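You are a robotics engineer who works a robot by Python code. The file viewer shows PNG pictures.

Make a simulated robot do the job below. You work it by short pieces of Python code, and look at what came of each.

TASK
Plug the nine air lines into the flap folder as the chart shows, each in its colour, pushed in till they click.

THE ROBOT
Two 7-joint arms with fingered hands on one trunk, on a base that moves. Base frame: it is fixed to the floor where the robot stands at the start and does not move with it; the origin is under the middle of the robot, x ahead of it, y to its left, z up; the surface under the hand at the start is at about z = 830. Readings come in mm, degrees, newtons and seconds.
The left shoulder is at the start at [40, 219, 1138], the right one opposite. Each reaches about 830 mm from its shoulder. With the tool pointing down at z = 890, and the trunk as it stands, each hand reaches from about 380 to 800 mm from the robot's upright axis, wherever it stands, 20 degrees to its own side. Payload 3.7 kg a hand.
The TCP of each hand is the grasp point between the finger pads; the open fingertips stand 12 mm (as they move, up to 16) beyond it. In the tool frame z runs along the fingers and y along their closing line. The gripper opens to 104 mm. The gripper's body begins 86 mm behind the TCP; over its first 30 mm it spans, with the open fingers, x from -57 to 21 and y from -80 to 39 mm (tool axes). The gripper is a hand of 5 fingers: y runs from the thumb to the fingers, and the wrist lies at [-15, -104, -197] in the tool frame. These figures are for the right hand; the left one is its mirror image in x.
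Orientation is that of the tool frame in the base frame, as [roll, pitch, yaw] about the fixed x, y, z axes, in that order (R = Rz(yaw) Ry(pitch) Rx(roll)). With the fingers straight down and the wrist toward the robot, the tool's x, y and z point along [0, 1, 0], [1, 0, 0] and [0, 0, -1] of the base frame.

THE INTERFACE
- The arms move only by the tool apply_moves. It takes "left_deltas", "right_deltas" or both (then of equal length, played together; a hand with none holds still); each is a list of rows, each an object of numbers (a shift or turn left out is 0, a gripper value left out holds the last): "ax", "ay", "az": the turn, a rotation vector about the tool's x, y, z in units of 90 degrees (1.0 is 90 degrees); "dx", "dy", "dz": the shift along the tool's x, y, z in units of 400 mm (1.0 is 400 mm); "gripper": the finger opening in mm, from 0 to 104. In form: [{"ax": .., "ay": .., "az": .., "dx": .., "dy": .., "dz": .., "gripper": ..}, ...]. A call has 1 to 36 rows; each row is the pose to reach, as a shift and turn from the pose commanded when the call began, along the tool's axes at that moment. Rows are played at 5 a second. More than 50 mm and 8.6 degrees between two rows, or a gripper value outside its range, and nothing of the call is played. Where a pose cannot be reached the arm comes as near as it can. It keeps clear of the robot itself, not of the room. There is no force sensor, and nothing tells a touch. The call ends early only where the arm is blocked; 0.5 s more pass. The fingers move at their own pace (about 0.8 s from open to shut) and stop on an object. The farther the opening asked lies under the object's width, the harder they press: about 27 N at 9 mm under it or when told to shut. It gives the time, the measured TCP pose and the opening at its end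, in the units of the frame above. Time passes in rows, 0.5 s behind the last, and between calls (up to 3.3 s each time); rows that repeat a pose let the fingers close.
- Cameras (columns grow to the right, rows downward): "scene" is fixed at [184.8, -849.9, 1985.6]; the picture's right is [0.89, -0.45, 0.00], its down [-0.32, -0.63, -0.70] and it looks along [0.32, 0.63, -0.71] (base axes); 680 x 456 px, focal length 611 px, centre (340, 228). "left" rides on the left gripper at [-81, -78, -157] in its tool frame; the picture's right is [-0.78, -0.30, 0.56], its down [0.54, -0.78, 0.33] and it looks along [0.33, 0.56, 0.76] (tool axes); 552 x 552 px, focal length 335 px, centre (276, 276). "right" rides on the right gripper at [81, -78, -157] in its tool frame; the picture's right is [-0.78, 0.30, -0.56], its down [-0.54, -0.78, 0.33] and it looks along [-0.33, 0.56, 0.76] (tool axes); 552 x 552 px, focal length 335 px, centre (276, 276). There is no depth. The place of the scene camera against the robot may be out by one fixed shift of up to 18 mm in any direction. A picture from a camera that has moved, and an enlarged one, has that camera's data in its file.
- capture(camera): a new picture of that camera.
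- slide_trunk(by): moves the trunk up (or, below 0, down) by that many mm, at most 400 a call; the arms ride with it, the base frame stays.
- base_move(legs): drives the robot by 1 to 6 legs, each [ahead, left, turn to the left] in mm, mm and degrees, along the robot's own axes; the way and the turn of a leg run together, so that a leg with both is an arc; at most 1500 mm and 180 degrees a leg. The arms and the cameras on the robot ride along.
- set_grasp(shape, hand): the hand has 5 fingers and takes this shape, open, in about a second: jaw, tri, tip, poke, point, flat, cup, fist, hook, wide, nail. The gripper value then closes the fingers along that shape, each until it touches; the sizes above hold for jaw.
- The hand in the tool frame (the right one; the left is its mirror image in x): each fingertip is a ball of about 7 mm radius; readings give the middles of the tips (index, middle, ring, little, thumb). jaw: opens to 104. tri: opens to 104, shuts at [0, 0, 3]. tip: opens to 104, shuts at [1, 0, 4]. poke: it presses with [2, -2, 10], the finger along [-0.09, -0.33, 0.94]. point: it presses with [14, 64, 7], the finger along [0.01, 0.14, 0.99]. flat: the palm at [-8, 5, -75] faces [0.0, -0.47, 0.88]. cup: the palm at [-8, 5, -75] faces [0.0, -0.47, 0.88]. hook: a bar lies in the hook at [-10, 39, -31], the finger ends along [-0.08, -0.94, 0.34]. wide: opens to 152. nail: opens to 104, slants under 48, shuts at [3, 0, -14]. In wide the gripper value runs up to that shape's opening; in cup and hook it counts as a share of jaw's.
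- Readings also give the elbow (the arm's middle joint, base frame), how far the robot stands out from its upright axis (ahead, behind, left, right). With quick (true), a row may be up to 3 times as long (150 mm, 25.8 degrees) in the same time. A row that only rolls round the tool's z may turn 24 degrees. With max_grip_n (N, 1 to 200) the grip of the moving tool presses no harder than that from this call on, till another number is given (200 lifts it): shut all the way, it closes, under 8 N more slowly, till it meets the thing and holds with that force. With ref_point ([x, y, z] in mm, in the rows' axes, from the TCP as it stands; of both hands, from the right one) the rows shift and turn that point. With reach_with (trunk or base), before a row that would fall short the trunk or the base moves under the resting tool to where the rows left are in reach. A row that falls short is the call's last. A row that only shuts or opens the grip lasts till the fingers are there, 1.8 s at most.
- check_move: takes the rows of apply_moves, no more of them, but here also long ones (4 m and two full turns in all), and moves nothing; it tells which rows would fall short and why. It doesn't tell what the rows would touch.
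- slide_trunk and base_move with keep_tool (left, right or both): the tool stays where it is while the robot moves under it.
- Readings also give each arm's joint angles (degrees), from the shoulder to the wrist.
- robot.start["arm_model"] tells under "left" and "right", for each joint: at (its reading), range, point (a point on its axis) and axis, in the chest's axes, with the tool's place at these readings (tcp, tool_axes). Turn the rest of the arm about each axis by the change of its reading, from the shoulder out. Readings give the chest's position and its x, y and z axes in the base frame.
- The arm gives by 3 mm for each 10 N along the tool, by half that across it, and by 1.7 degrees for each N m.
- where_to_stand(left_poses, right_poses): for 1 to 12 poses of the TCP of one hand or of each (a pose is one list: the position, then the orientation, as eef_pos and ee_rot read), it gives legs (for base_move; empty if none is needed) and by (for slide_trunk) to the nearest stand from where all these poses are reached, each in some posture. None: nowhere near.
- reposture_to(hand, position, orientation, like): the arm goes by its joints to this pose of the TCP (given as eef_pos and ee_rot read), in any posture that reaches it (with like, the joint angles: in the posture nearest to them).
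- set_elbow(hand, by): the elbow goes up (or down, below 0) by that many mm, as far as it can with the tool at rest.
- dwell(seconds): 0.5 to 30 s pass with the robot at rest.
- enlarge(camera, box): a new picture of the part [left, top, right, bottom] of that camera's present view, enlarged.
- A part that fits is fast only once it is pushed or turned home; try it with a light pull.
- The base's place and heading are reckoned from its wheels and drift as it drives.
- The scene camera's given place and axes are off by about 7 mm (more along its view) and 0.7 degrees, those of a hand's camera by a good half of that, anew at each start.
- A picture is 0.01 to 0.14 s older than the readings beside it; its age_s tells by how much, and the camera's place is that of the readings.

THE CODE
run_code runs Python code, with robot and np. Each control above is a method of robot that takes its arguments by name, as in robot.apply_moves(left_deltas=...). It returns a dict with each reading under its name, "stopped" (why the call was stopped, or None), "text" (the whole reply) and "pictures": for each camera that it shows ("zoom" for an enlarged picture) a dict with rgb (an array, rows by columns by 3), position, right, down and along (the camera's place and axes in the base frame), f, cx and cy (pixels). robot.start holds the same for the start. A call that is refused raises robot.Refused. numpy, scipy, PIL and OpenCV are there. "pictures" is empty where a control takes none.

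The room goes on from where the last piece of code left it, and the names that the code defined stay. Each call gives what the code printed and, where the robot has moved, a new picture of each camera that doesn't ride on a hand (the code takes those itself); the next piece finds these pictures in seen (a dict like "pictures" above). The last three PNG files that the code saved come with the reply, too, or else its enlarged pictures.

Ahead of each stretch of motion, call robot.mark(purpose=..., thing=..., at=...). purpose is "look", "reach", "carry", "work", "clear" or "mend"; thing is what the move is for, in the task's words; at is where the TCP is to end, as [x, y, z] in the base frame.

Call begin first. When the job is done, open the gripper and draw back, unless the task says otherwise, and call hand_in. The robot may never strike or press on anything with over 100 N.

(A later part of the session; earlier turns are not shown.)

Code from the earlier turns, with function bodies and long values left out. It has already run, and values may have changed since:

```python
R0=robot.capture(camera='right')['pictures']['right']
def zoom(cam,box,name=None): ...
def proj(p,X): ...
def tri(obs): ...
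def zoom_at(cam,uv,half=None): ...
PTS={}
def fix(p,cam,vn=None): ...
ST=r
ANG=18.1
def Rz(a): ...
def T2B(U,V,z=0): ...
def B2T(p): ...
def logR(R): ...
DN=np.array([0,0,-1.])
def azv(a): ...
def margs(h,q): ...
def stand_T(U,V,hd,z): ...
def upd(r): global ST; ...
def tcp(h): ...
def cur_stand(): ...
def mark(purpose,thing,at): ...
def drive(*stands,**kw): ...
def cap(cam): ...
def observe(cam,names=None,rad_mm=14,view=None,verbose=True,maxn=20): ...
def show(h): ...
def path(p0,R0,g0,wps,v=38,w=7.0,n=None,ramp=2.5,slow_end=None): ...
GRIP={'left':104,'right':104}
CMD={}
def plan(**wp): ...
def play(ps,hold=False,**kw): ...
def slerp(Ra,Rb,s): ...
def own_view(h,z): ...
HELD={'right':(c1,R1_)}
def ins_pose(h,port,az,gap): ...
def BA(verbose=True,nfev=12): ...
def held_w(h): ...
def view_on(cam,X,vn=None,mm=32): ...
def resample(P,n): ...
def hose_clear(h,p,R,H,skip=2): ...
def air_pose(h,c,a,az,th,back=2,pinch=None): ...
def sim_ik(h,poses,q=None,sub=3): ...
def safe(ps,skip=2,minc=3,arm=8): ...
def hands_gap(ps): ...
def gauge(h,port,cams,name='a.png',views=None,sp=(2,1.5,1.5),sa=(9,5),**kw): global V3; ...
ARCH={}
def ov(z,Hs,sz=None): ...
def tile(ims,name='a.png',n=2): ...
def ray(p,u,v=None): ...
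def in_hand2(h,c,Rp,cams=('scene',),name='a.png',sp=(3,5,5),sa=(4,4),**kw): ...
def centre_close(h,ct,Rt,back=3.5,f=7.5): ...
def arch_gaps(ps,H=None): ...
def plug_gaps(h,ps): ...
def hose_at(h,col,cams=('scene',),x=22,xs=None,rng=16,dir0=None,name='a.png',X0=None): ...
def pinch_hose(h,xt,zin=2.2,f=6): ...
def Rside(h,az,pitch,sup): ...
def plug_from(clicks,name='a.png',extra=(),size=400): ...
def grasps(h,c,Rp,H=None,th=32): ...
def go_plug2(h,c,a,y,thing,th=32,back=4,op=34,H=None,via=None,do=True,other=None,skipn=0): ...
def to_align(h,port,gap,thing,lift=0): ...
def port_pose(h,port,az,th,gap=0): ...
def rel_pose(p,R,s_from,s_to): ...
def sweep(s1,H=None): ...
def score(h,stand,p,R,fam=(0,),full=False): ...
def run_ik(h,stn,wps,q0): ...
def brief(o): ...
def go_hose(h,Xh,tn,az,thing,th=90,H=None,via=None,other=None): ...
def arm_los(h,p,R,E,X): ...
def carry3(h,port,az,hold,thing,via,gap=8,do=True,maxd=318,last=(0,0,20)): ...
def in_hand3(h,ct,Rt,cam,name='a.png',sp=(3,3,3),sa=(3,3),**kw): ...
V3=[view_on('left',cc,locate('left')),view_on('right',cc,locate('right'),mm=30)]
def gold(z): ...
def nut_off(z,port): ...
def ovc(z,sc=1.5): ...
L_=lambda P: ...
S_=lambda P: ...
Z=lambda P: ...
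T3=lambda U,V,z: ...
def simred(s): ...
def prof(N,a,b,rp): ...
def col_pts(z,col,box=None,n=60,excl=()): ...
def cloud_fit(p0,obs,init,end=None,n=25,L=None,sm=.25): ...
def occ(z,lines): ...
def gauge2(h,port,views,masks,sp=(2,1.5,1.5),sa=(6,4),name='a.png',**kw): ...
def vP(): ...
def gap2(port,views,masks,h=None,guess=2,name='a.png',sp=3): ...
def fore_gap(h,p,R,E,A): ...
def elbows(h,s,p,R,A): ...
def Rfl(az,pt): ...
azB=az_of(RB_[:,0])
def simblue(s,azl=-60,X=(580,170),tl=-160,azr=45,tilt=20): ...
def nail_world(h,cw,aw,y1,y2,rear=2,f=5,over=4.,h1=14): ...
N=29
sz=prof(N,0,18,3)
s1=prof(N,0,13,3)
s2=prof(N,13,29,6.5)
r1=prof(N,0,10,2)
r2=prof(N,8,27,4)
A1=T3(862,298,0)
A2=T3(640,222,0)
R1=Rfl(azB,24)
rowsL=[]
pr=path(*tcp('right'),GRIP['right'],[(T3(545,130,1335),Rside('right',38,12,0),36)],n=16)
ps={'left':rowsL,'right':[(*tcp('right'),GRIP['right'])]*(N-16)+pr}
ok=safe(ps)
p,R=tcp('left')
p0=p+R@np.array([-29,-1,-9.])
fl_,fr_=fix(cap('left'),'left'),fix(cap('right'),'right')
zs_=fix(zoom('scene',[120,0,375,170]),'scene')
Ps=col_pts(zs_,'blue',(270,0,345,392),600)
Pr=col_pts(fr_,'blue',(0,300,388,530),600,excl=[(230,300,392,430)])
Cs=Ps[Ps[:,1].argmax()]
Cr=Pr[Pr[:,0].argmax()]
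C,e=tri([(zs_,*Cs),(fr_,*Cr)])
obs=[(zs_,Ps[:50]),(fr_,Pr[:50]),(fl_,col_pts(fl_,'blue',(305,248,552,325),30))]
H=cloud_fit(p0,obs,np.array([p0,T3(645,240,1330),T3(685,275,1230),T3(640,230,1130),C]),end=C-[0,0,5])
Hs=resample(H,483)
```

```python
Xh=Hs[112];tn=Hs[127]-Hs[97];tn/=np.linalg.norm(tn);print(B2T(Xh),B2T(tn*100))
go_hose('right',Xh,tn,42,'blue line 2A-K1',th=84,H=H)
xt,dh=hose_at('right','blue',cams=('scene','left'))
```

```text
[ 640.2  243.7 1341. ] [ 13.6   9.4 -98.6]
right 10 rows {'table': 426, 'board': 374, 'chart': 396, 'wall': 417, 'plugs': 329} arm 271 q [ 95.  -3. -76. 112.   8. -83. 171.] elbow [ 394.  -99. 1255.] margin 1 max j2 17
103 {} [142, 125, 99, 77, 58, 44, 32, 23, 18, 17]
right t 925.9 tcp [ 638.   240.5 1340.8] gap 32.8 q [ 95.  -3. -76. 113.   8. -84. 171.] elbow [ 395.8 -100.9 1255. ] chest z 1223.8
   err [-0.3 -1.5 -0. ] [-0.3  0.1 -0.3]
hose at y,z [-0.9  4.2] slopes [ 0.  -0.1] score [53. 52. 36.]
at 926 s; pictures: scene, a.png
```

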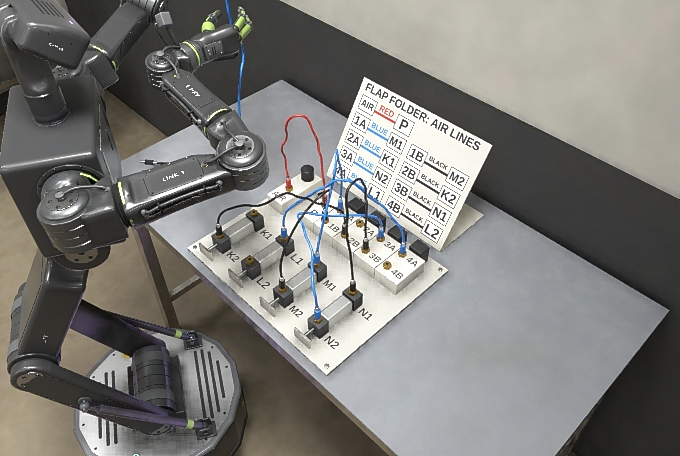

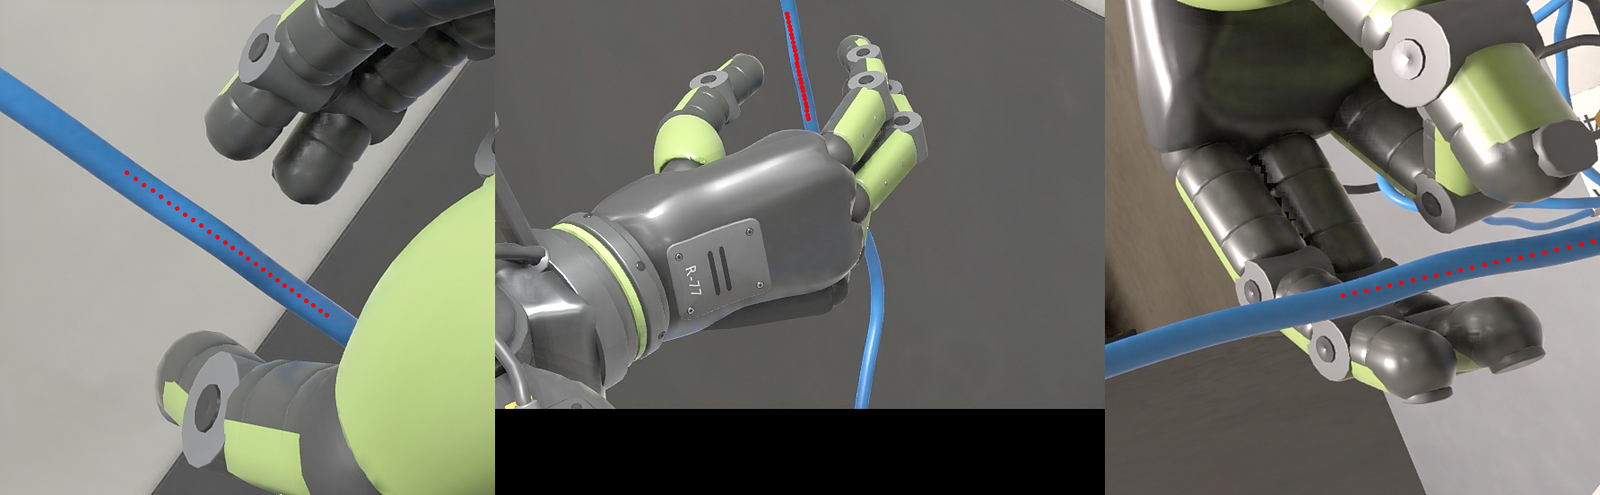

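```python
pinch_hose('right',xt)
tile([zoom_at('right',proj(own_view('right',R0),np.array([0,0,2.6])),70),view_on('left',tcp('right')[0],mm=30)],'a.png',2)
```

```text
right t 927.8 tcp [ 639.7  242.8 1340.4] gap 0.1 q [ 97.  -3. -77. 112.   9. -83. 172.] elbow [ 392.4 -100.  1263. ] chest z 1222.3
[9.8, 4.1, 4.7] [-8.6, 5.3, 5.3] [0.4, -14.5, 4.5]
at 929 s; pictures: scene, a.png
```

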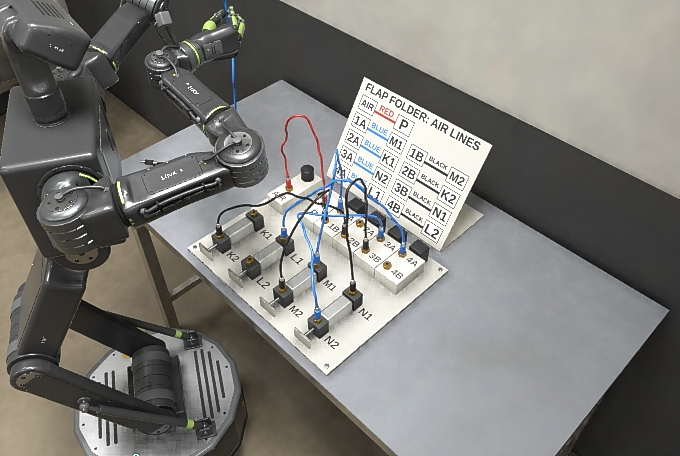

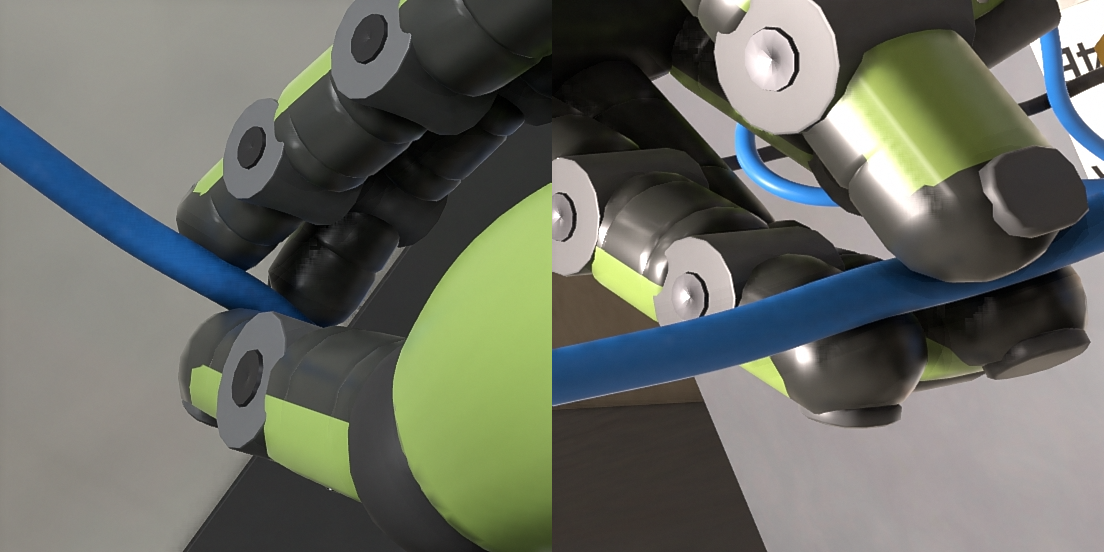

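```python
p,R=tcp('left');pr,Rr=tcp('right');Xl=T3(715,185,1208);pg,Rg=air_pose('left',Xl,DN,-158,30,4);pre=pg-azv(-158+ANG)*80+[0,0,14]
wl=[(p-R[:,2]*50+[0,0,38],R,50,26),(T3(625,400,1490),slerp(R,Rg,.15),60),(T3(745,400,1340),slerp(R,Rg,.7),80),(pre,Rg,90,30)]
rl=[(p,R,30),(p,R,48)]+path(p,R,48,wl);N=len(rl);Rh=Rside('right',47,15,-55);ph=T3(712,185,1552);sr=prof(N,0,14,4);sx=prof(N,0,20,6.5);sz=prof(N,5,23,5)
rr=[(pr+(ph-pr)*[sx[i],sx[i],sz[i]],slerp(Rr,Rh,sr[i]),0) for i in range(N)]
ps={'left':rl,'right':rr};ok=safe(ps);print(hands_gap(ps),arch_gaps(ps),B2T(pre))
def stub(P): return np.array([P+azv(135+ANG)*a+[0,0,b] for a,b in [(30,20),(60,15),(90,-15),(105,-45),(130,-70),(145,-85)]])
print([hose_clear('left',a[0],a[1],stub(b[0]),0)[0] for a,b in zip(rl,rr)][6:]);o=sim_ik('left',rl);print([fore_gap('left',a[0],a[1],e[1],stub(b[0])) for a,b,e in zip(rl,rr,o)][6:]);print([int(margs('left',a[0])) for a in o],[int(a[0][1]) for a in o])
```

```text
left 28 rows {'table': 411, 'board': 333, 'chart': 205, 'wall': 157, 'plugs': 346} arm 231 q [ 98.  43. -63.  48. 115. -97. -14.] elbow [ 617.  469. 1263.] margin 2 max j2 66
right 28 rows {'table': 416, 'board': 363, 'chart': 379, 'wall': 347, 'plugs': 316} arm 277 q [134.   6. -98.  71.  20. -12. 145.] elbow [ 296. -102. 1443.] margin 1 max j2 11
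101 {} [ 790.6  215.5 1228.7]
[150, 145, 151, 151, 142, 134, 129, 121, 113, 106, 108, 119, 138, 157, 170, 181, 163, 145, 132, 128, 131, 132]
[170, 190, 208, 221, 230, 238, 244, 246, 246, 244, 241, 238, 236, 235, 231, 224, 214, 202, 191, 181, 176, 175]
[27, 27, 26, 24, 21, 18, 15, 10, 5, 3, 2, 2, 2, 2, 2, 2, 2, 2, 2, 2, 3, 6, 8, 11, 14, 16, 17, 18] [52, 52, 51, 50, 48, 49, 52, 56, 60, 62, 64, 65, 65, 66, 66, 66, 65, 64, 62, 61, 60, 58, 56, 53, 50, 46, 44, 43]
at 930 s; pictures: scene
```

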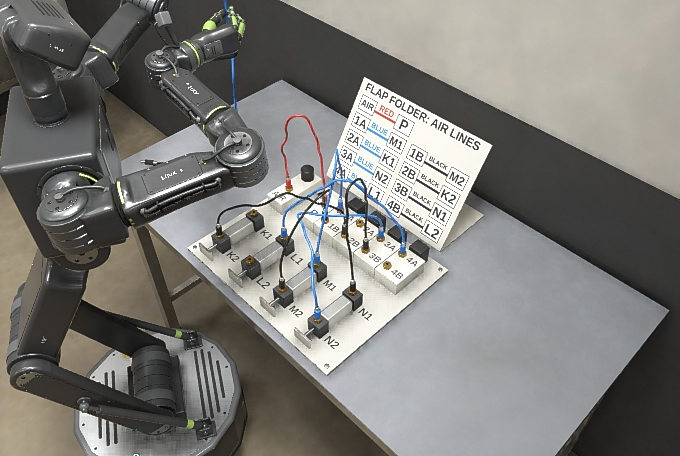

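```python
wl=[(p-R[:,2]*50+[0,0,38],R,50,26),(T3(655,345,1490),slerp(R,Rg,.35),60),(T3(765,315,1345),slerp(R,Rg,.82),80),(pre,Rg,90,30)]
rl=[(p,R,30),(p,R,48)]+path(p,R,48,wl);N=len(rl);sr=prof(N,0,14,4);sx=prof(N,0,20,6.5);sz=prof(N,7,N,5)
rr=[(pr+(ph-pr)*[sx[i],sx[i],sz[i]],slerp(Rr,Rh,sr[i]),0) for i in range(N)]
ps={'left':rl,'right':rr};ok=safe(ps);print(hands_gap(ps),arch_gaps(ps));cl=[hose_clear('left',a[0],a[1],stub(b[0]),0)[0] for a,b in zip(rl,rr)][6:];print(cl);o=sim_ik('left',rl);print([int(margs('left',a[0])) for a in o])
if ok and hands_gap(ps)>30 and min(cl)>35:
    mark('reach','blue line 2A-K1',pg);play(ps);upd(robot.set_grasp(shape='tri',hand='left'));GRIP['left']=ST['left_finger_gap'];T=ST['right_fingertips'];print(T[0],T[1],T[4])
    tile([cap('left'),cap('right')],'a.png',2)
```

```text
left 27 rows {'table': 411, 'board': 333, 'chart': 205, 'wall': 157, 'plugs': 346} arm 231 q [ 98.  44. -64.  48. 116. -96. -14.] elbow [ 617.  470. 1265.] margin 4 max j2 54
right 27 rows {'table': 413, 'board': 359, 'chart': 373, 'wall': 347, 'plugs': 312} arm 277 q [ 135.    6. -100.   71.   17.  -12.  149.] elbow [ 294. -100. 1445.] margin 1 max j2 11
84 {}
[156, 155, 149, 141, 132, 121, 107, 93, 80, 69, 61, 68, 91, 116, 138, 139, 127, 121, 123, 130, 132]
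[27, 27, 26, 24, 20, 18, 16, 13, 11, 8, 6, 5, 5, 4, 5, 5, 5, 5, 5, 5, 6, 8, 10, 13, 16, 18, 18]
left t 935.5 tcp [ 789.4  215.  1228. ] gap 89.8 q [ 98.  44. -63.  49. 115. -96. -13.] elbow [ 613.6  472.4 1262.8] chest z 1222.1
   err [-1.2 -0.6 -0.7] [ 0.1  0.3 -0. ]
right t 935.5 tcp [ 712.4  185.5 1552.4] gap 0.1 q [132.   6. -95.  72.  26. -13. 137.] elbow [ 297.1 -109.  1437.5] chest z 1222.1
   err [0.4 0.5 0.4] [ 0.1 -0.   0.5]
[9.6, 2.9, 3.5] [-7.5, 4.0, 4.7] [-0.1, -11.8, 4.2]
at 937 s; pictures: scene, a.png
```

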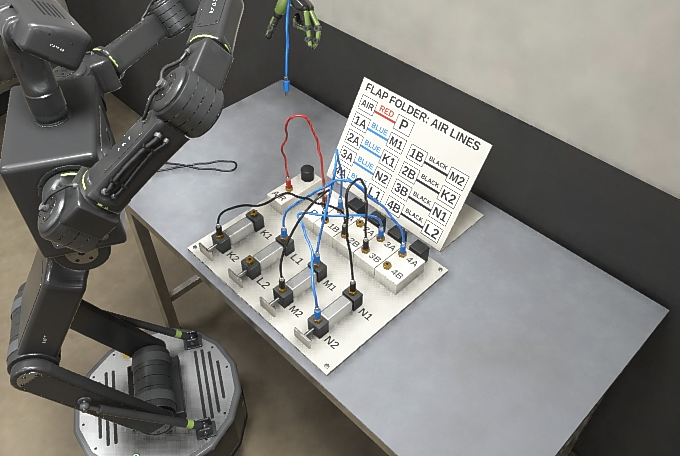

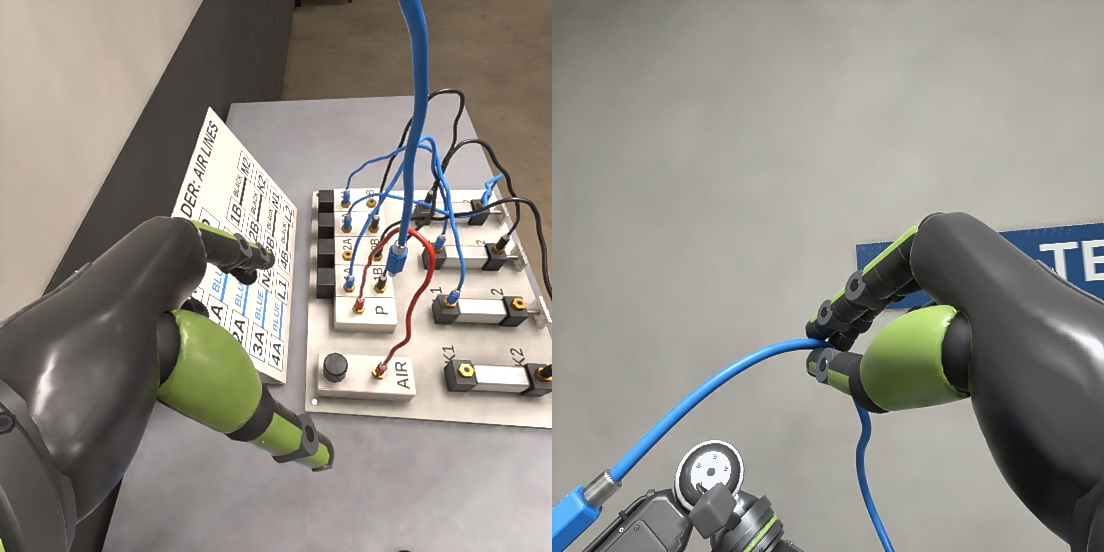

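```python
for i in range(4):
    z=cap('scene');P=col_pts(z,'blue',(255,40,330,112),9999);print(P[P[:,1]>P[:,1].max()-12].mean(0).round(1),end=' ')
tile([cap('left'),cap('right'),zoom('scene',[210,0,390,120])],'a.png',3)
```

```text
[287.5  86. ] [287.8  85.5] [288.1  83.6] [288.5  85.5]
at 941 s; pictures: a.png
```

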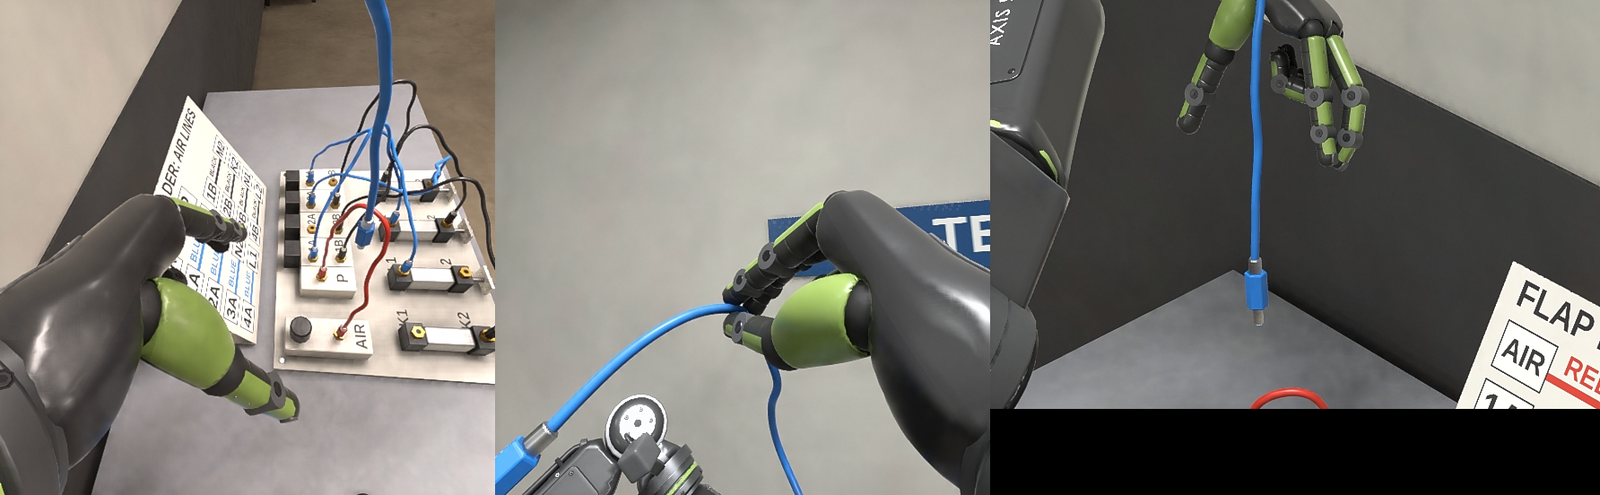

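```python
za=zoom_at('scene',(288,84));zb_=zoom_at('left',(408,258),46);fl_,fr_=fix(cap('left'),'left'),fix(cap('right'),'right');zs_=fix(zoom('scene',[210,0,390,120]),'scene');tile([za,zb_],'a.png',2)
```

```text
at 944 s; pictures: a.png
```

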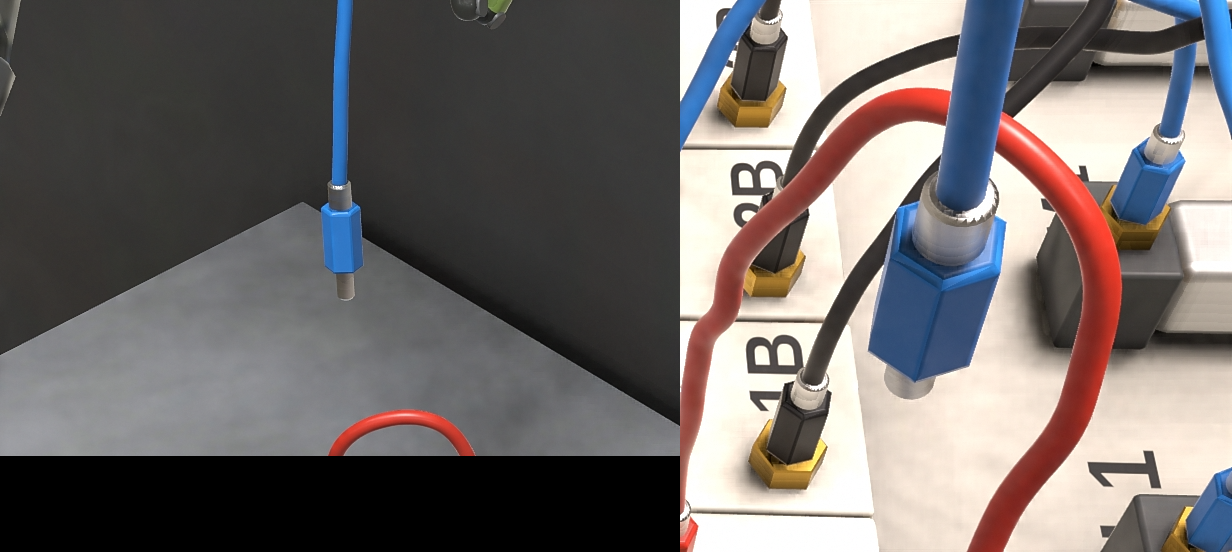

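```python
c,Rp=plug_from([('scene',za,(340,187),(342,238)),('left',zb_,(959-680,198),(935-680,293))]);Y=grasps('left',c,Rp)
pr,Rr=tcp('right');Cl=c-Rp[:,0]*27
obs=[(zs_,col_pts(zs_,'blue',(270,0,330,285),40)),(fr_,col_pts(fr_,'blue',(62,320,420,552),60)),(fl_,col_pts(fl_,'blue',(405,0,450,125),25))]
o,d=ray(fr_,58,478);d/=np.linalg.norm(d);b=(pr-o)@d;Cu=o+d*(b-np.sqrt(max(0,108**2-(np.linalg.norm(pr-o)**2-b*b))));Cu2=o+d*(b+np.sqrt(max(0,108**2-(np.linalg.norm(pr-o)**2-b*b))));print(B2T(Cu),B2T(Cu2))
Cu=Cu2;H=cloud_fit(Cu,obs,np.array([Cu,pr,T3(690,110,1440),T3(690,130,1330),Cl]),end=Cl);tile([ov(zs_,[H]),ov(fr_,[H]),ov(fl_,[H])],'b.png',3)
```

```text
clicks [0.0, 0.0] [0.1, 0.1] len 22.0
plug [ 697.5  120.6 1183.3] axis [-0.09, -0.1, -0.99] score [ 90. 101.]
0 az -71 reach 26 hands 86 hose None room 251 {}
1 az -131 reach 43 hands 123 hose None room 223 {}
2 az 169 reach 14 hands 147 hose None room 164 {}
[ 629.   250.3 1518.3] [ 629.   250.3 1518.3]
cost 18 [[629, 250, 1518], [642, 222, 1544], [666, 194, 1558], [695, 174, 1543], [718, 170, 1510], [736, 176, 1474], [748, 170, 1437], [748, 156, 1399], [736, 143, 1364], [720, 134, 1328], [713, 126, 1289], [705, 124, 1250], [700, 123, 1210]]
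at 949 s; pictures: a.png, b.png
```

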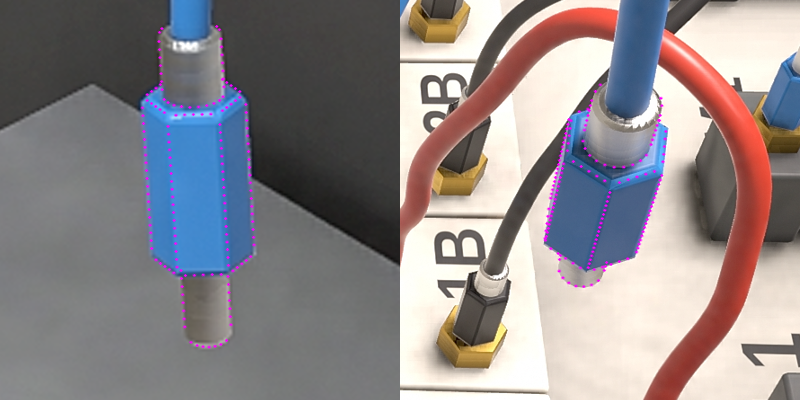

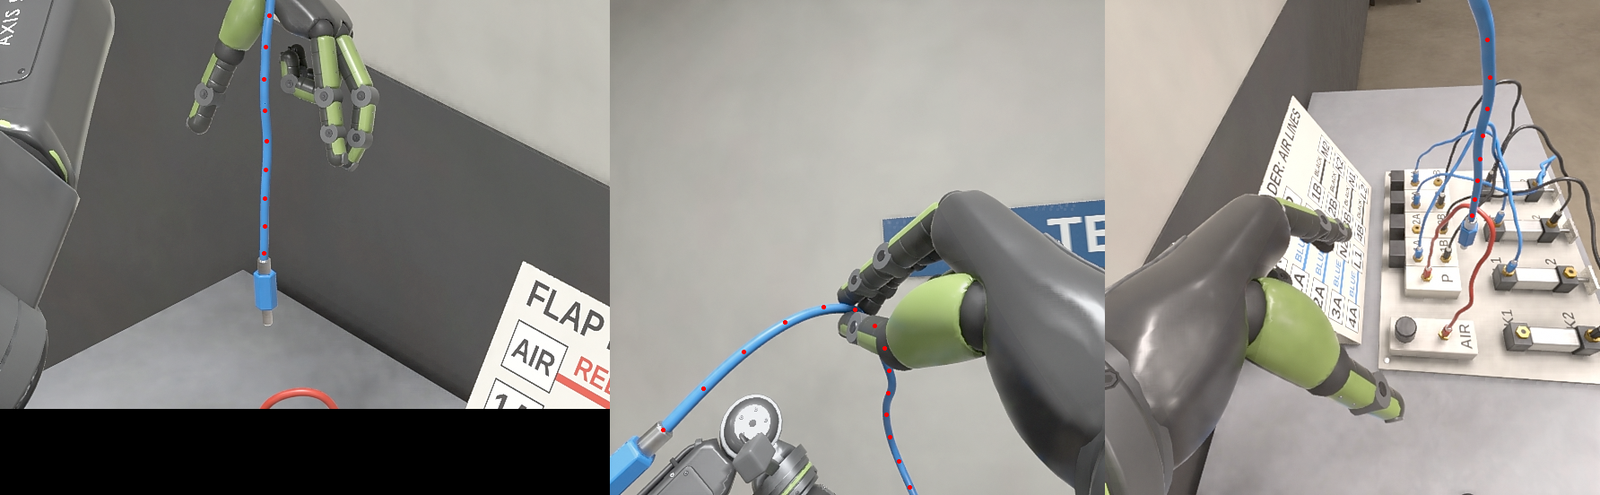

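```python
pg,Rg,ps=go_plug2('left',c,Rp[:,0],Y[1],'blue line 2A-K1',th=31,back=4.5,H=H)
p,R=tcp('left');ct,Rt=in_hand3('left',R.T@(c-p),R.T@Rp,'scene');print('roll',np.degrees(np.arctan2(Rt[1,2],Rt[1,1]))%60)
```

```text
left 10 rows {'table': 362, 'board': 278, 'chart': 197, 'wall': 164, 'plugs': 274} arm 236 q [ 89.  57. -67.  98. 102. -62.  41.] elbow [ 597.  540. 1226.] margin 20 max j2 59
hands 122 {} [96, 88, 76, 63, 51, 39, 28, 21, 14, 12]
left t 953.5 tcp [ 699.   123.5 1191.9] gap 37.3 q [ 90.  58. -69.  98. 104. -60.  41.] elbow [ 590.8  542.4 1232.3] chest z 1222.5
   err [-0.2  1.   1.7] [-0.3  0.1 -0.1]
own [3.2 0.7 7.4] [101.] other [1.7 0.6 8.4] [99.] -> [3.3 0.8 7.6] theta 31.4 ay 0.6 | back 5.6 off-axis -0.4 side 0.8
roll 58.26150349368179
at 954 s; pictures: scene, a.png
```

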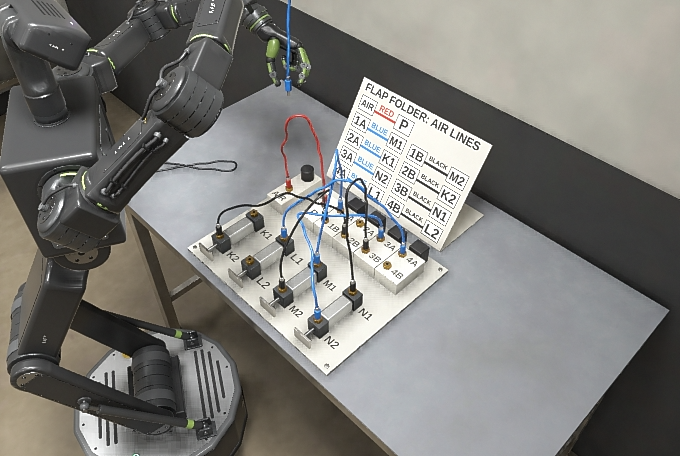

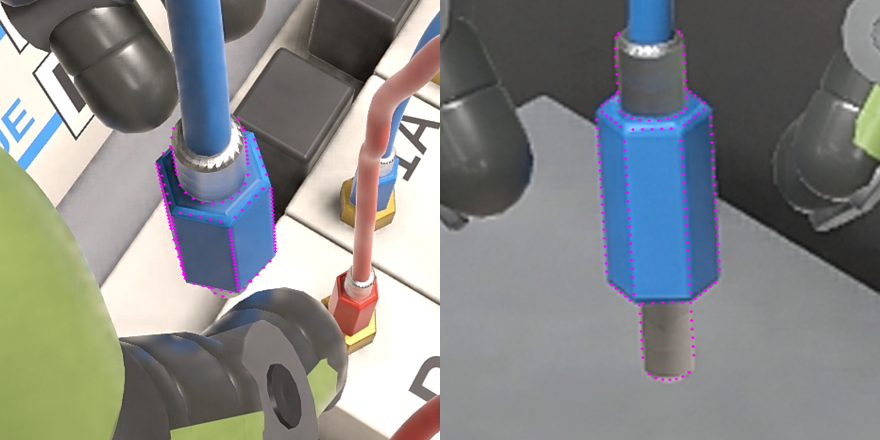

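```python
c,Rp=centre_close('left',ct,Rt,back=4.5);p,R=tcp('left');ct,Rt=in_hand2('left',c,Rp,sp=(2,1.5,1.5),sa=(6,4));HELD['left']=(ct,Rt)
s0=cur_stand()
for s in [(170,150,-50,1222),(150,150,-50,1222),(170,150,-44,1222),(140,130,-50,1222),(160,120,-46,1222),(130,150,-56,1222)]:
    stn=stand_T(*s);pI,RI=ins_pose('left','2A',-180,-14);print(s,'2A',int(score('left',stn,pI,RI)),elbows('left',s,pI,RI,ARCH['P'])[:4],'K1',[int(score('left',stn,*port_pose('left','K1',t,28))) for t in (-135,-150,-165,-175)],'hold',int(score('right',stn,T3(700,-95,1222),Rside('right',30,20,-58))),'ride to',B2T(rel_pose(p,R,s0,s)[0]).round())
```

```text
left t 955.5 tcp [ 700.4  121.8 1190.1] gap 6.3 q [ 90.  58. -69.  98. 104. -60.  41.] elbow [ 590.8  542.4 1232.3] chest z 1222.5
[-9.0, 9.0, 4.4] [8.9, 12.1, 3.5] [-1.0, -11.4, 2.5]
in hand [1.  0.7 6.3] theta 22.4 ay -3.3 | pinch is back 3.3 off-axis 0.2 side 0.7 score [30. 55.] off [[0.0, 0.0, -0.0], [0.1, -0.9, 0.4]]
    {'index': [-6.0, 8.6, 8.3], 'middle': [-0.2, -8.3, 11.4], 'thumb': [-3.6, 0.4, -12.1]}
(170, 150, -50, 1222) 2A 39 [(1188, 14, 29), (1143, 36, 29), (1098, 47, 24), (1059, 36, 2)] K1 [1, 7, 13, 18] hold 24 ride to [ 626. -146. 1190.]
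(150, 150, -50, 1222) 2A 28 [(1183, 12, 19), (1144, 34, 19), (1104, 44, 12), (1070, 35, -8)] K1 [4, 10, 17, 22] hold 15 ride to [ 606. -146. 1190.]
(170, 150, -44, 1222) 2A 25 [(1181, 12, 21), (1144, 34, 22), (1106, 45, 16), (1073, 36, -3)] K1 [3, 9, 16, 21] hold 33 ride to [ 655.  -97. 1190.]
(140, 130, -50, 1222) 2A 29 [(1183, 12, 14), (1144, 34, 16), (1104, 43, 6), (1069, 33, -14)] K1 [5, 12, 19, 23] hold 7 ride to [ 596. -166. 1190.]
(160, 120, -46, 1222) 2A 34 [(1186, 13, 21), (1143, 35, 21), (1101, 44, 14), (1063, 34, -8)] K1 [3, 10, 17, 21] hold 28 ride to [ 636. -144. 1190.]
(130, 150, -56, 1222) 2A 29 [(1183, 13, 15), (1144, 34, 16), (1104, 43, 6), (1069, 33, -14)] K1 [5, 12, 19, 23] hold -18 ride to [ 553. -192. 1190.]
at 956 s; pictures: scene, a.png
```

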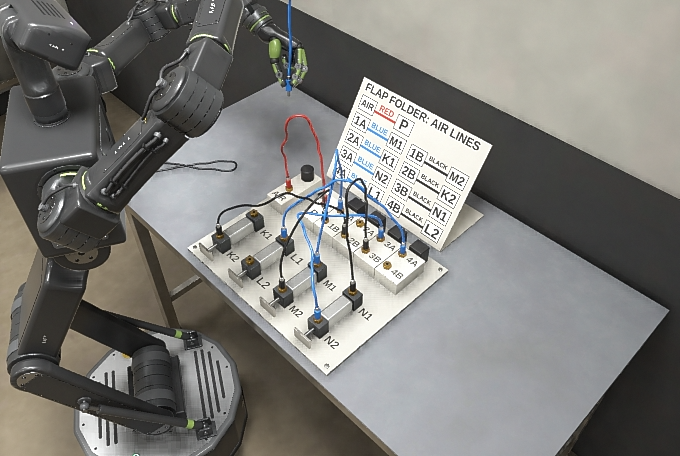

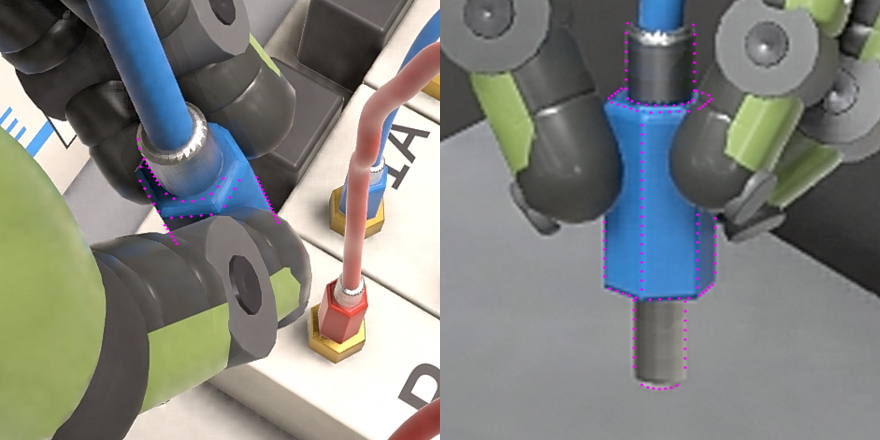

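```python
S2=(170,150,-48);s0=cur_stand();pI,RI=ins_pose('left','2A',-180,0);pa,Ra=rel_pose(T3(695,-115,1215),RI,S2,s0);pr,Rr=tcp('right');print(B2T(pa))
ps=plan(left=[(pa,Ra,0,18)],right=[(T3(735,190,1560),Rside('right',50,15,-55),0,18)]);ok=safe(ps);print(hands_gap(ps),arch_gaps(ps),plug_gaps('left',ps),[round(float(np.linalg.norm(a[0]-b[0]))) for a,b in zip(ps['left'],ps['right'])])
if ok:
    mark('carry','blue line 2A-K1',pI);play(ps)
    if sweep(S2[:3])>15:
        r=drive(S2[:3]);CMD.clear();show('left');show('right');print(ST['left_fingertips'],ST['right_fingertips']);observe('left')
        tile([ovc(fix(cap('left'),'left')),cap('right')],'b.png',2)
```

```text
[ 750.7  155.5 1215. ]
left 9 rows {'table': 363, 'board': 278, 'chart': 207, 'wall': 197, 'plugs': 274} arm 260 q [ 95.  42. -65.  62. 116. -89. -16.] elbow [ 620.  461. 1255.] margin 25 max j2 57
right 9 rows {'table': 630, 'board': 572, 'chart': 507, 'wall': 321, 'plugs': 531} arm 462 q [132.   1. -98.  60.  28.  -4. 137.] elbow [ 317.  -83. 1433.] margin 23 max j2 5
120 {} {'3A': 297, '2B': 259, '1B': 257, '1A': 206, '3B': 328, '4A': 257, 'P': 62} [368, 366, 362, 359, 356, 353, 349, 348, 347]
left t 958.2 tcp [ 750.5  156.6 1216. ] gap 5.1 q [ 95.  42. -63.  63. 115. -90. -16.] elbow [ 621.6  458.  1250.9] chest z 1222.5
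   err [-0.2  1.1  1. ] [ 0.1  0.1 -0.1]
right t 958.2 tcp [ 734.6  190.7 1559.9] gap 0.1 q [132.   2. -97.  62.  28.  -5. 136.] elbow [ 311.9  -86.1 1433. ] chest z 1222.5
   err [-0.4  0.7 -0.1] [ 0.2  0.1 -0.2]
sweep room/arch/forearm {'left': [194, 80, 121], 'right': [322, 328, 337]}
legs [[52.9, -63.1, -19.3]] -> [ 172.6  145.6  -47.9 1222.9]
left t 960.3 tcp [ 695.8 -117.4 1215.9] gap 4.1 q [ 95.  42. -63.  63. 115. -90. -16.] elbow [ 674.3  217.5 1256. ] chest z 1222.9
right t 960.3 tcp [ 691.1  -78.7 1558.8] gap 0.1 q [132.   2. -97.  62.  28.  -5. 136.] elbow [ 201.9 -201.1 1434.1] chest z 1222.9
[[-8.5, 7.9, 4.3], [8.2, 10.8, 3.9], [24.4, -4.3, -63.6], [37.0, -5.9, -69.7], [0.1, -12.6, 3.6]] [[9.2, 2.9, 4.0], [-7.5, 4.0, 4.7], [-24.0, -3.4, -65.2], [-37.9, -6.0, -69.7], [-0.1, -11.8, 4.2]]
left [('2A', (0.4, -2.8)), ('4B', (0.8, -2.2))]
at 962 s; pictures: scene, b.png
```

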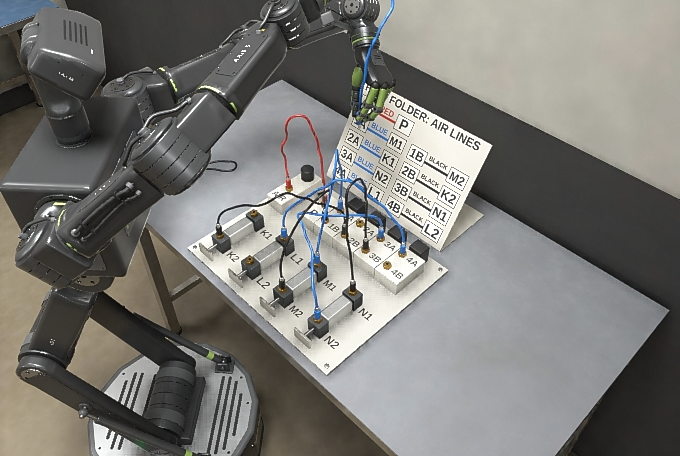

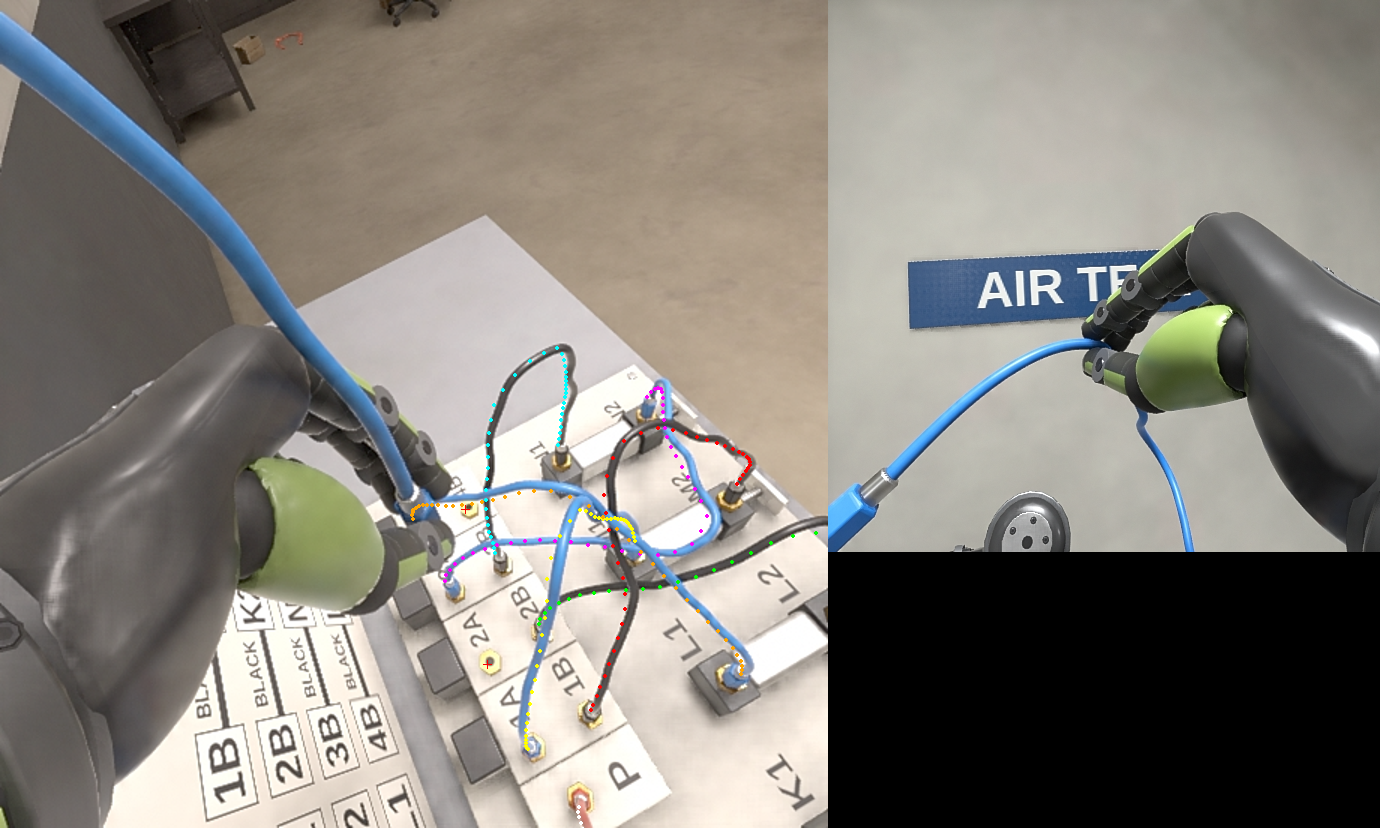

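```python
BA();c,Rp=held_w('left');ct,Rt=in_hand2('left',c,Rp,sp=(2,1.5,1.5),sa=(6,4));HELD['left']=(ct,Rt)
pI,RI=ins_pose('left','2A',-180,9);stn=stand_T(*cur_stand());A=np.vstack(list(ARCH.values()));X=PTS['2A']+[0,0,13];g=np.random.default_rng(0);out=[];q0=ST['right_joint angles']
while len(out)<50:
    q=T3(715+g.normal()*25,-90+g.normal()*30,1220+g.normal()*8);az,pt,su=g.uniform(20,65),g.uniform(12,35),g.uniform(-65,-45);Rq=Rside('right',az,pt,su)
    if not 310<np.linalg.norm(q-X)<338 or hose_clear('right',q,Rq,A,0)[0]<22 or hands_gap({'left':[(pI,RI)],'right':[(q,Rq)]})<35: continue
    o=run_ik('right',stn,[(q,Rq)],q0);E=T2B(*o[-1][4]);L=arm_los('right',q,Rq,E,X);fg=fore_gap('right',q,Rq,E,A)
    out.append((min(o[-1][2],20)+min(L,20)+min(fg,30)*.5-abs(az-38)*.15-pt*.15,B2T(q).round(),np.round([az,pt,su]),L,fg,hose_clear('right',q,Rq,A,0),brief(o),q,Rq))
out.sort(key=lambda a:-a[0])
for o in out[:6]: print(o[1:7])
```

```text
BA cost 391.0 n 2161 h [882.5 882.5 827.8] {'scene': [-12.99, 0.96, -8.28, -0.5, -0.24, -0.14], 'left': [0.05, -1.57, -1.13, 0.31, 0.12, -0.06], 'right': [-4.05, -1.38, 2.12, -0.11, 0.14, 0.39]} drift [10.19, 4.18, 0.09] last vn [[0.3, 0.0, 0.3, -0.0, -0.1, 0.0], [0.0, 0.0, -0.2, 0.0, -0.0, -0.0]] maxres 2.1
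in hand [1.7 0.3 6.4] theta 22.5 ay -2.8 | pinch is back 3.7 off-axis -0.3 side 0.3 score [32. 51.] off [[0.0, 0.0, -0.0], [-0.3, -0.2, 0.2]]
    {'index': [-6.2, 8.6, 7.6], 'middle': [-0.4, -6.9, 10.5], 'thumb': [-2.6, 0.4, -12.9]}
(array([ 690.,  -79., 1226.]), array([ 38.,  17., -46.]), 79, 65, (50, 18), '[10,26,E1148]')
(array([ 703.,  -48., 1223.]), array([ 44.,  14., -45.]), 80, 44, (28, 18), '[6,26,E1125]')
(array([ 705.,  -13., 1217.]), array([ 42.,  22., -47.]), 118, 69, (53, 18), '[5,25,E1178]')
(array([ 734.,  -58., 1226.]), array([ 37.,  25., -54.]), 94, 63, (48, 18), '[4,25,E1200]')
(array([ 699.,  -94., 1226.]), array([ 36.,  25., -59.]), 62, 63, (47, 18), '[10,26,E1188]')
(array([ 652., -116., 1218.]), array([ 36.,  27., -51.]), 67, 101, (58, 5), '[20,26,E1210]')
at 962 s; pictures: a.png
```

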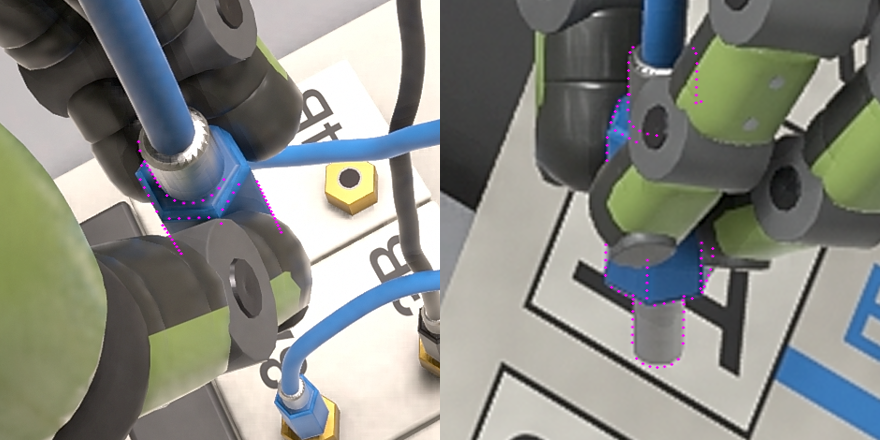

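```python
hold=(T3(684,-90,1228),Rside('right',37,20,-55))
ps=carry3('left','2A',-181,hold,'blue line 2A-K1',[(T3(714,-118,1080),.7)],gap=9,do=False,maxd=352,last=(4,0,30));o=sim_ik('left',ps['left']);print([fore_gap('left',a[0],a[1],e[1],ARCH['P']) for a,e in zip(ps['left'],o)])
ag=arch_gaps(ps)
if min(v[0] for v in ag.values())>3:
    ps=carry3('left','2A',-181,hold,'blue line 2A-K1',[(T3(714,-118,1080),.7)],gap=9,do=True,maxd=352,last=(4,0,30))
    tip,Rp=gauge('left','2A',('left','scene'),sp=(2,2,2),sa=(7,5));tile([ovc(fix(cap('left'),'left'),1),cap('right'),zoom('scene',[270,110,450,230])],'b.png',3)
```

```text
left 17 rows {'table': 109, 'board': 50, 'chart': 75, 'wall': 195, 'plugs': 31} arm 125 q [ 64.  43. -66.  62. 113. -66. -38.] elbow [ 663.  236. 1124.] margin 25 max j2 45
right 17 rows {'table': 323, 'board': 270, 'chart': 312, 'wall': 362, 'plugs': 229} arm 220 q [ 77.  12. -75.  88. -13.  -9. 121.] elbow [ 213. -289. 1155.] margin 24 max j2 11
93 {'l:3A': (17, 3), 'l:1A': (21, 6), 'l:P': (27, 19)} {'3A': 71, '2B': 55, '1B': 90, '1A': 59, '3B': 90, '4A': 83, 'P': 116} 344 305
[127, 121, 110, 99, 89, 79, 69, 60, 51, 44, 38, 34, 31, 29, 27, 26, 26]
left 17 rows {'table': 109, 'board': 50, 'chart': 75, 'wall': 195, 'plugs': 31} arm 125 q [ 64.  43. -66.  62. 113. -66. -38.] elbow [ 663.  236. 1124.] margin 25 max j2 45
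right 17 rows {'table': 323, 'board': 270, 'chart': 312, 'wall': 362, 'plugs': 229} arm 220 q [ 77.  12. -75.  88. -13.  -9. 121.] elbow [ 213. -289. 1155.] margin 24 max j2 11
93 {'l:3A': (17, 3), 'l:1A': (21, 6), 'l:P': (27, 19)} {'3A': 71, '2B': 55, '1B': 90, '1A': 59, '3B': 90, '4A': 83, 'P': 116} 344 305
left t 965.4 tcp [ 709.  -113.5  925.2] gap 3.9 q [ 63.  43. -65.  63. 112. -67. -38.] elbow [ 663.8  239.8 1124.7] chest z 1222.8
   err [0.6 2.3 0.1] [ 0.  -0.3 -0.1]
right t 965.4 tcp [ 685.1  -89.4 1228.3] gap 0.1 q [ 76.  12. -75.  88. -10.  -9. 118.] elbow [ 213.4 -288.  1155.7] chest z 1222.8
   err [1.1 0.6 0.3] [-0.   0.   0.2]
[-8.5, 7.9, 4.3] [-0.9, -10.9, 4.4] [9.2, 2.9, 4.0] [-0.1, -11.8, 4.2]
left sees ['4B'] corr [0.25, 0.16, -0.15, 0.03, -0.02, 0.03] maxres px 0.0
tip-port (U,V,z) [0.53, 1.0, 8.62] tilt [0.8 0.4] score [42. 41.] in hand [1.6 1.8 7. ] theta 22.9 ay -3.3
   others [([0.6, 1.1, 8.5], 82), ([0.1, 0.7, 8.8], 72), ([-0.4, 0.3, 9.0], 69)]
at 965 s; pictures: scene, a.png, b.png
```

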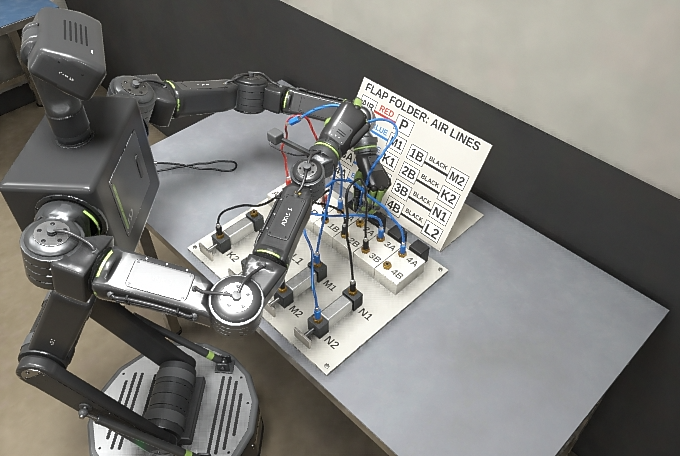

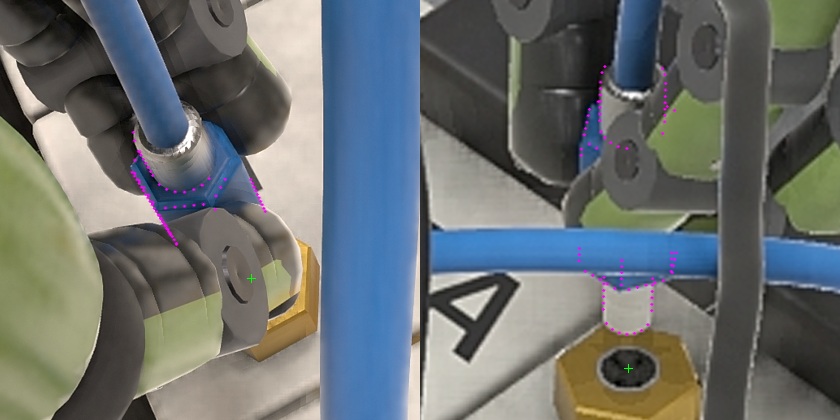

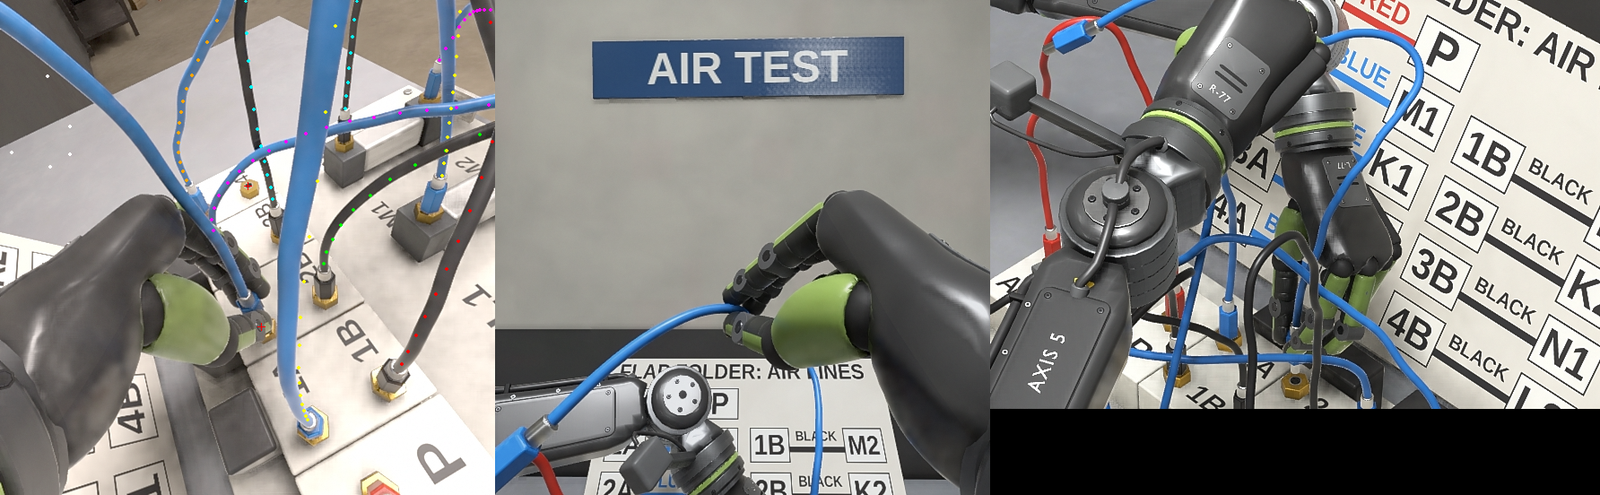

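```python
to_align('left','2A',3.5,'blue plug into 2A'); tip,Rp=gauge('left','2A',('left','scene'),sp=(1.5,1.2,1.2),sa=(3,3)); print([nut_off(z,'2A') for z in V3],[z['f']/((PTS['2A']-z['position'])@z['along']) for z in V3])
```

```text
left 2 rows {'table': 104, 'board': 45, 'chart': 70, 'wall': 198, 'plugs': 27} arm 120 q [ 63.  43. -64.  61. 113. -67. -39.] elbow [ 661.  236. 1118.] margin 48 max j2 42
96 {'l:3A': (19, 3), 'l:1A': (20, 6), 'l:P': (23, 19)}
left t 966.8 tcp [ 708.6 -114.4  921.4] gap 3.9 q [ 63.  43. -64.  61. 113. -67. -39.] elbow [ 659.2  236.4 1118.6] chest z 1222.8
   err [-0.4 -0.2  1.4] [ 0.   0.2 -0.1]
left sees ['4B'] corr [0.43, -0.26, 0.34, -0.07, -0.05, 0.05] maxres px 0.0
tip-port (U,V,z) [0.47, -0.05, 3.42] tilt [-0.   0.3] score [41. 43.] in hand [3.  1.6 8. ] theta 23.1 ay -3.5
   others [([0.2, -0.3, 3.6], 73), ([0.3, -0.3, 3.5], 73), ([0.2, -0.4, 3.7], 71)]
[(array([ 1.8, -1.5]), np.float64(11.367449760437012)), (array([ 0.4, -0. ]), np.float64(18.90337562561035))] [np.float64(7.68017267881209), np.float64(2.335124849435604)]
at 967 s; pictures: scene, a.png
```

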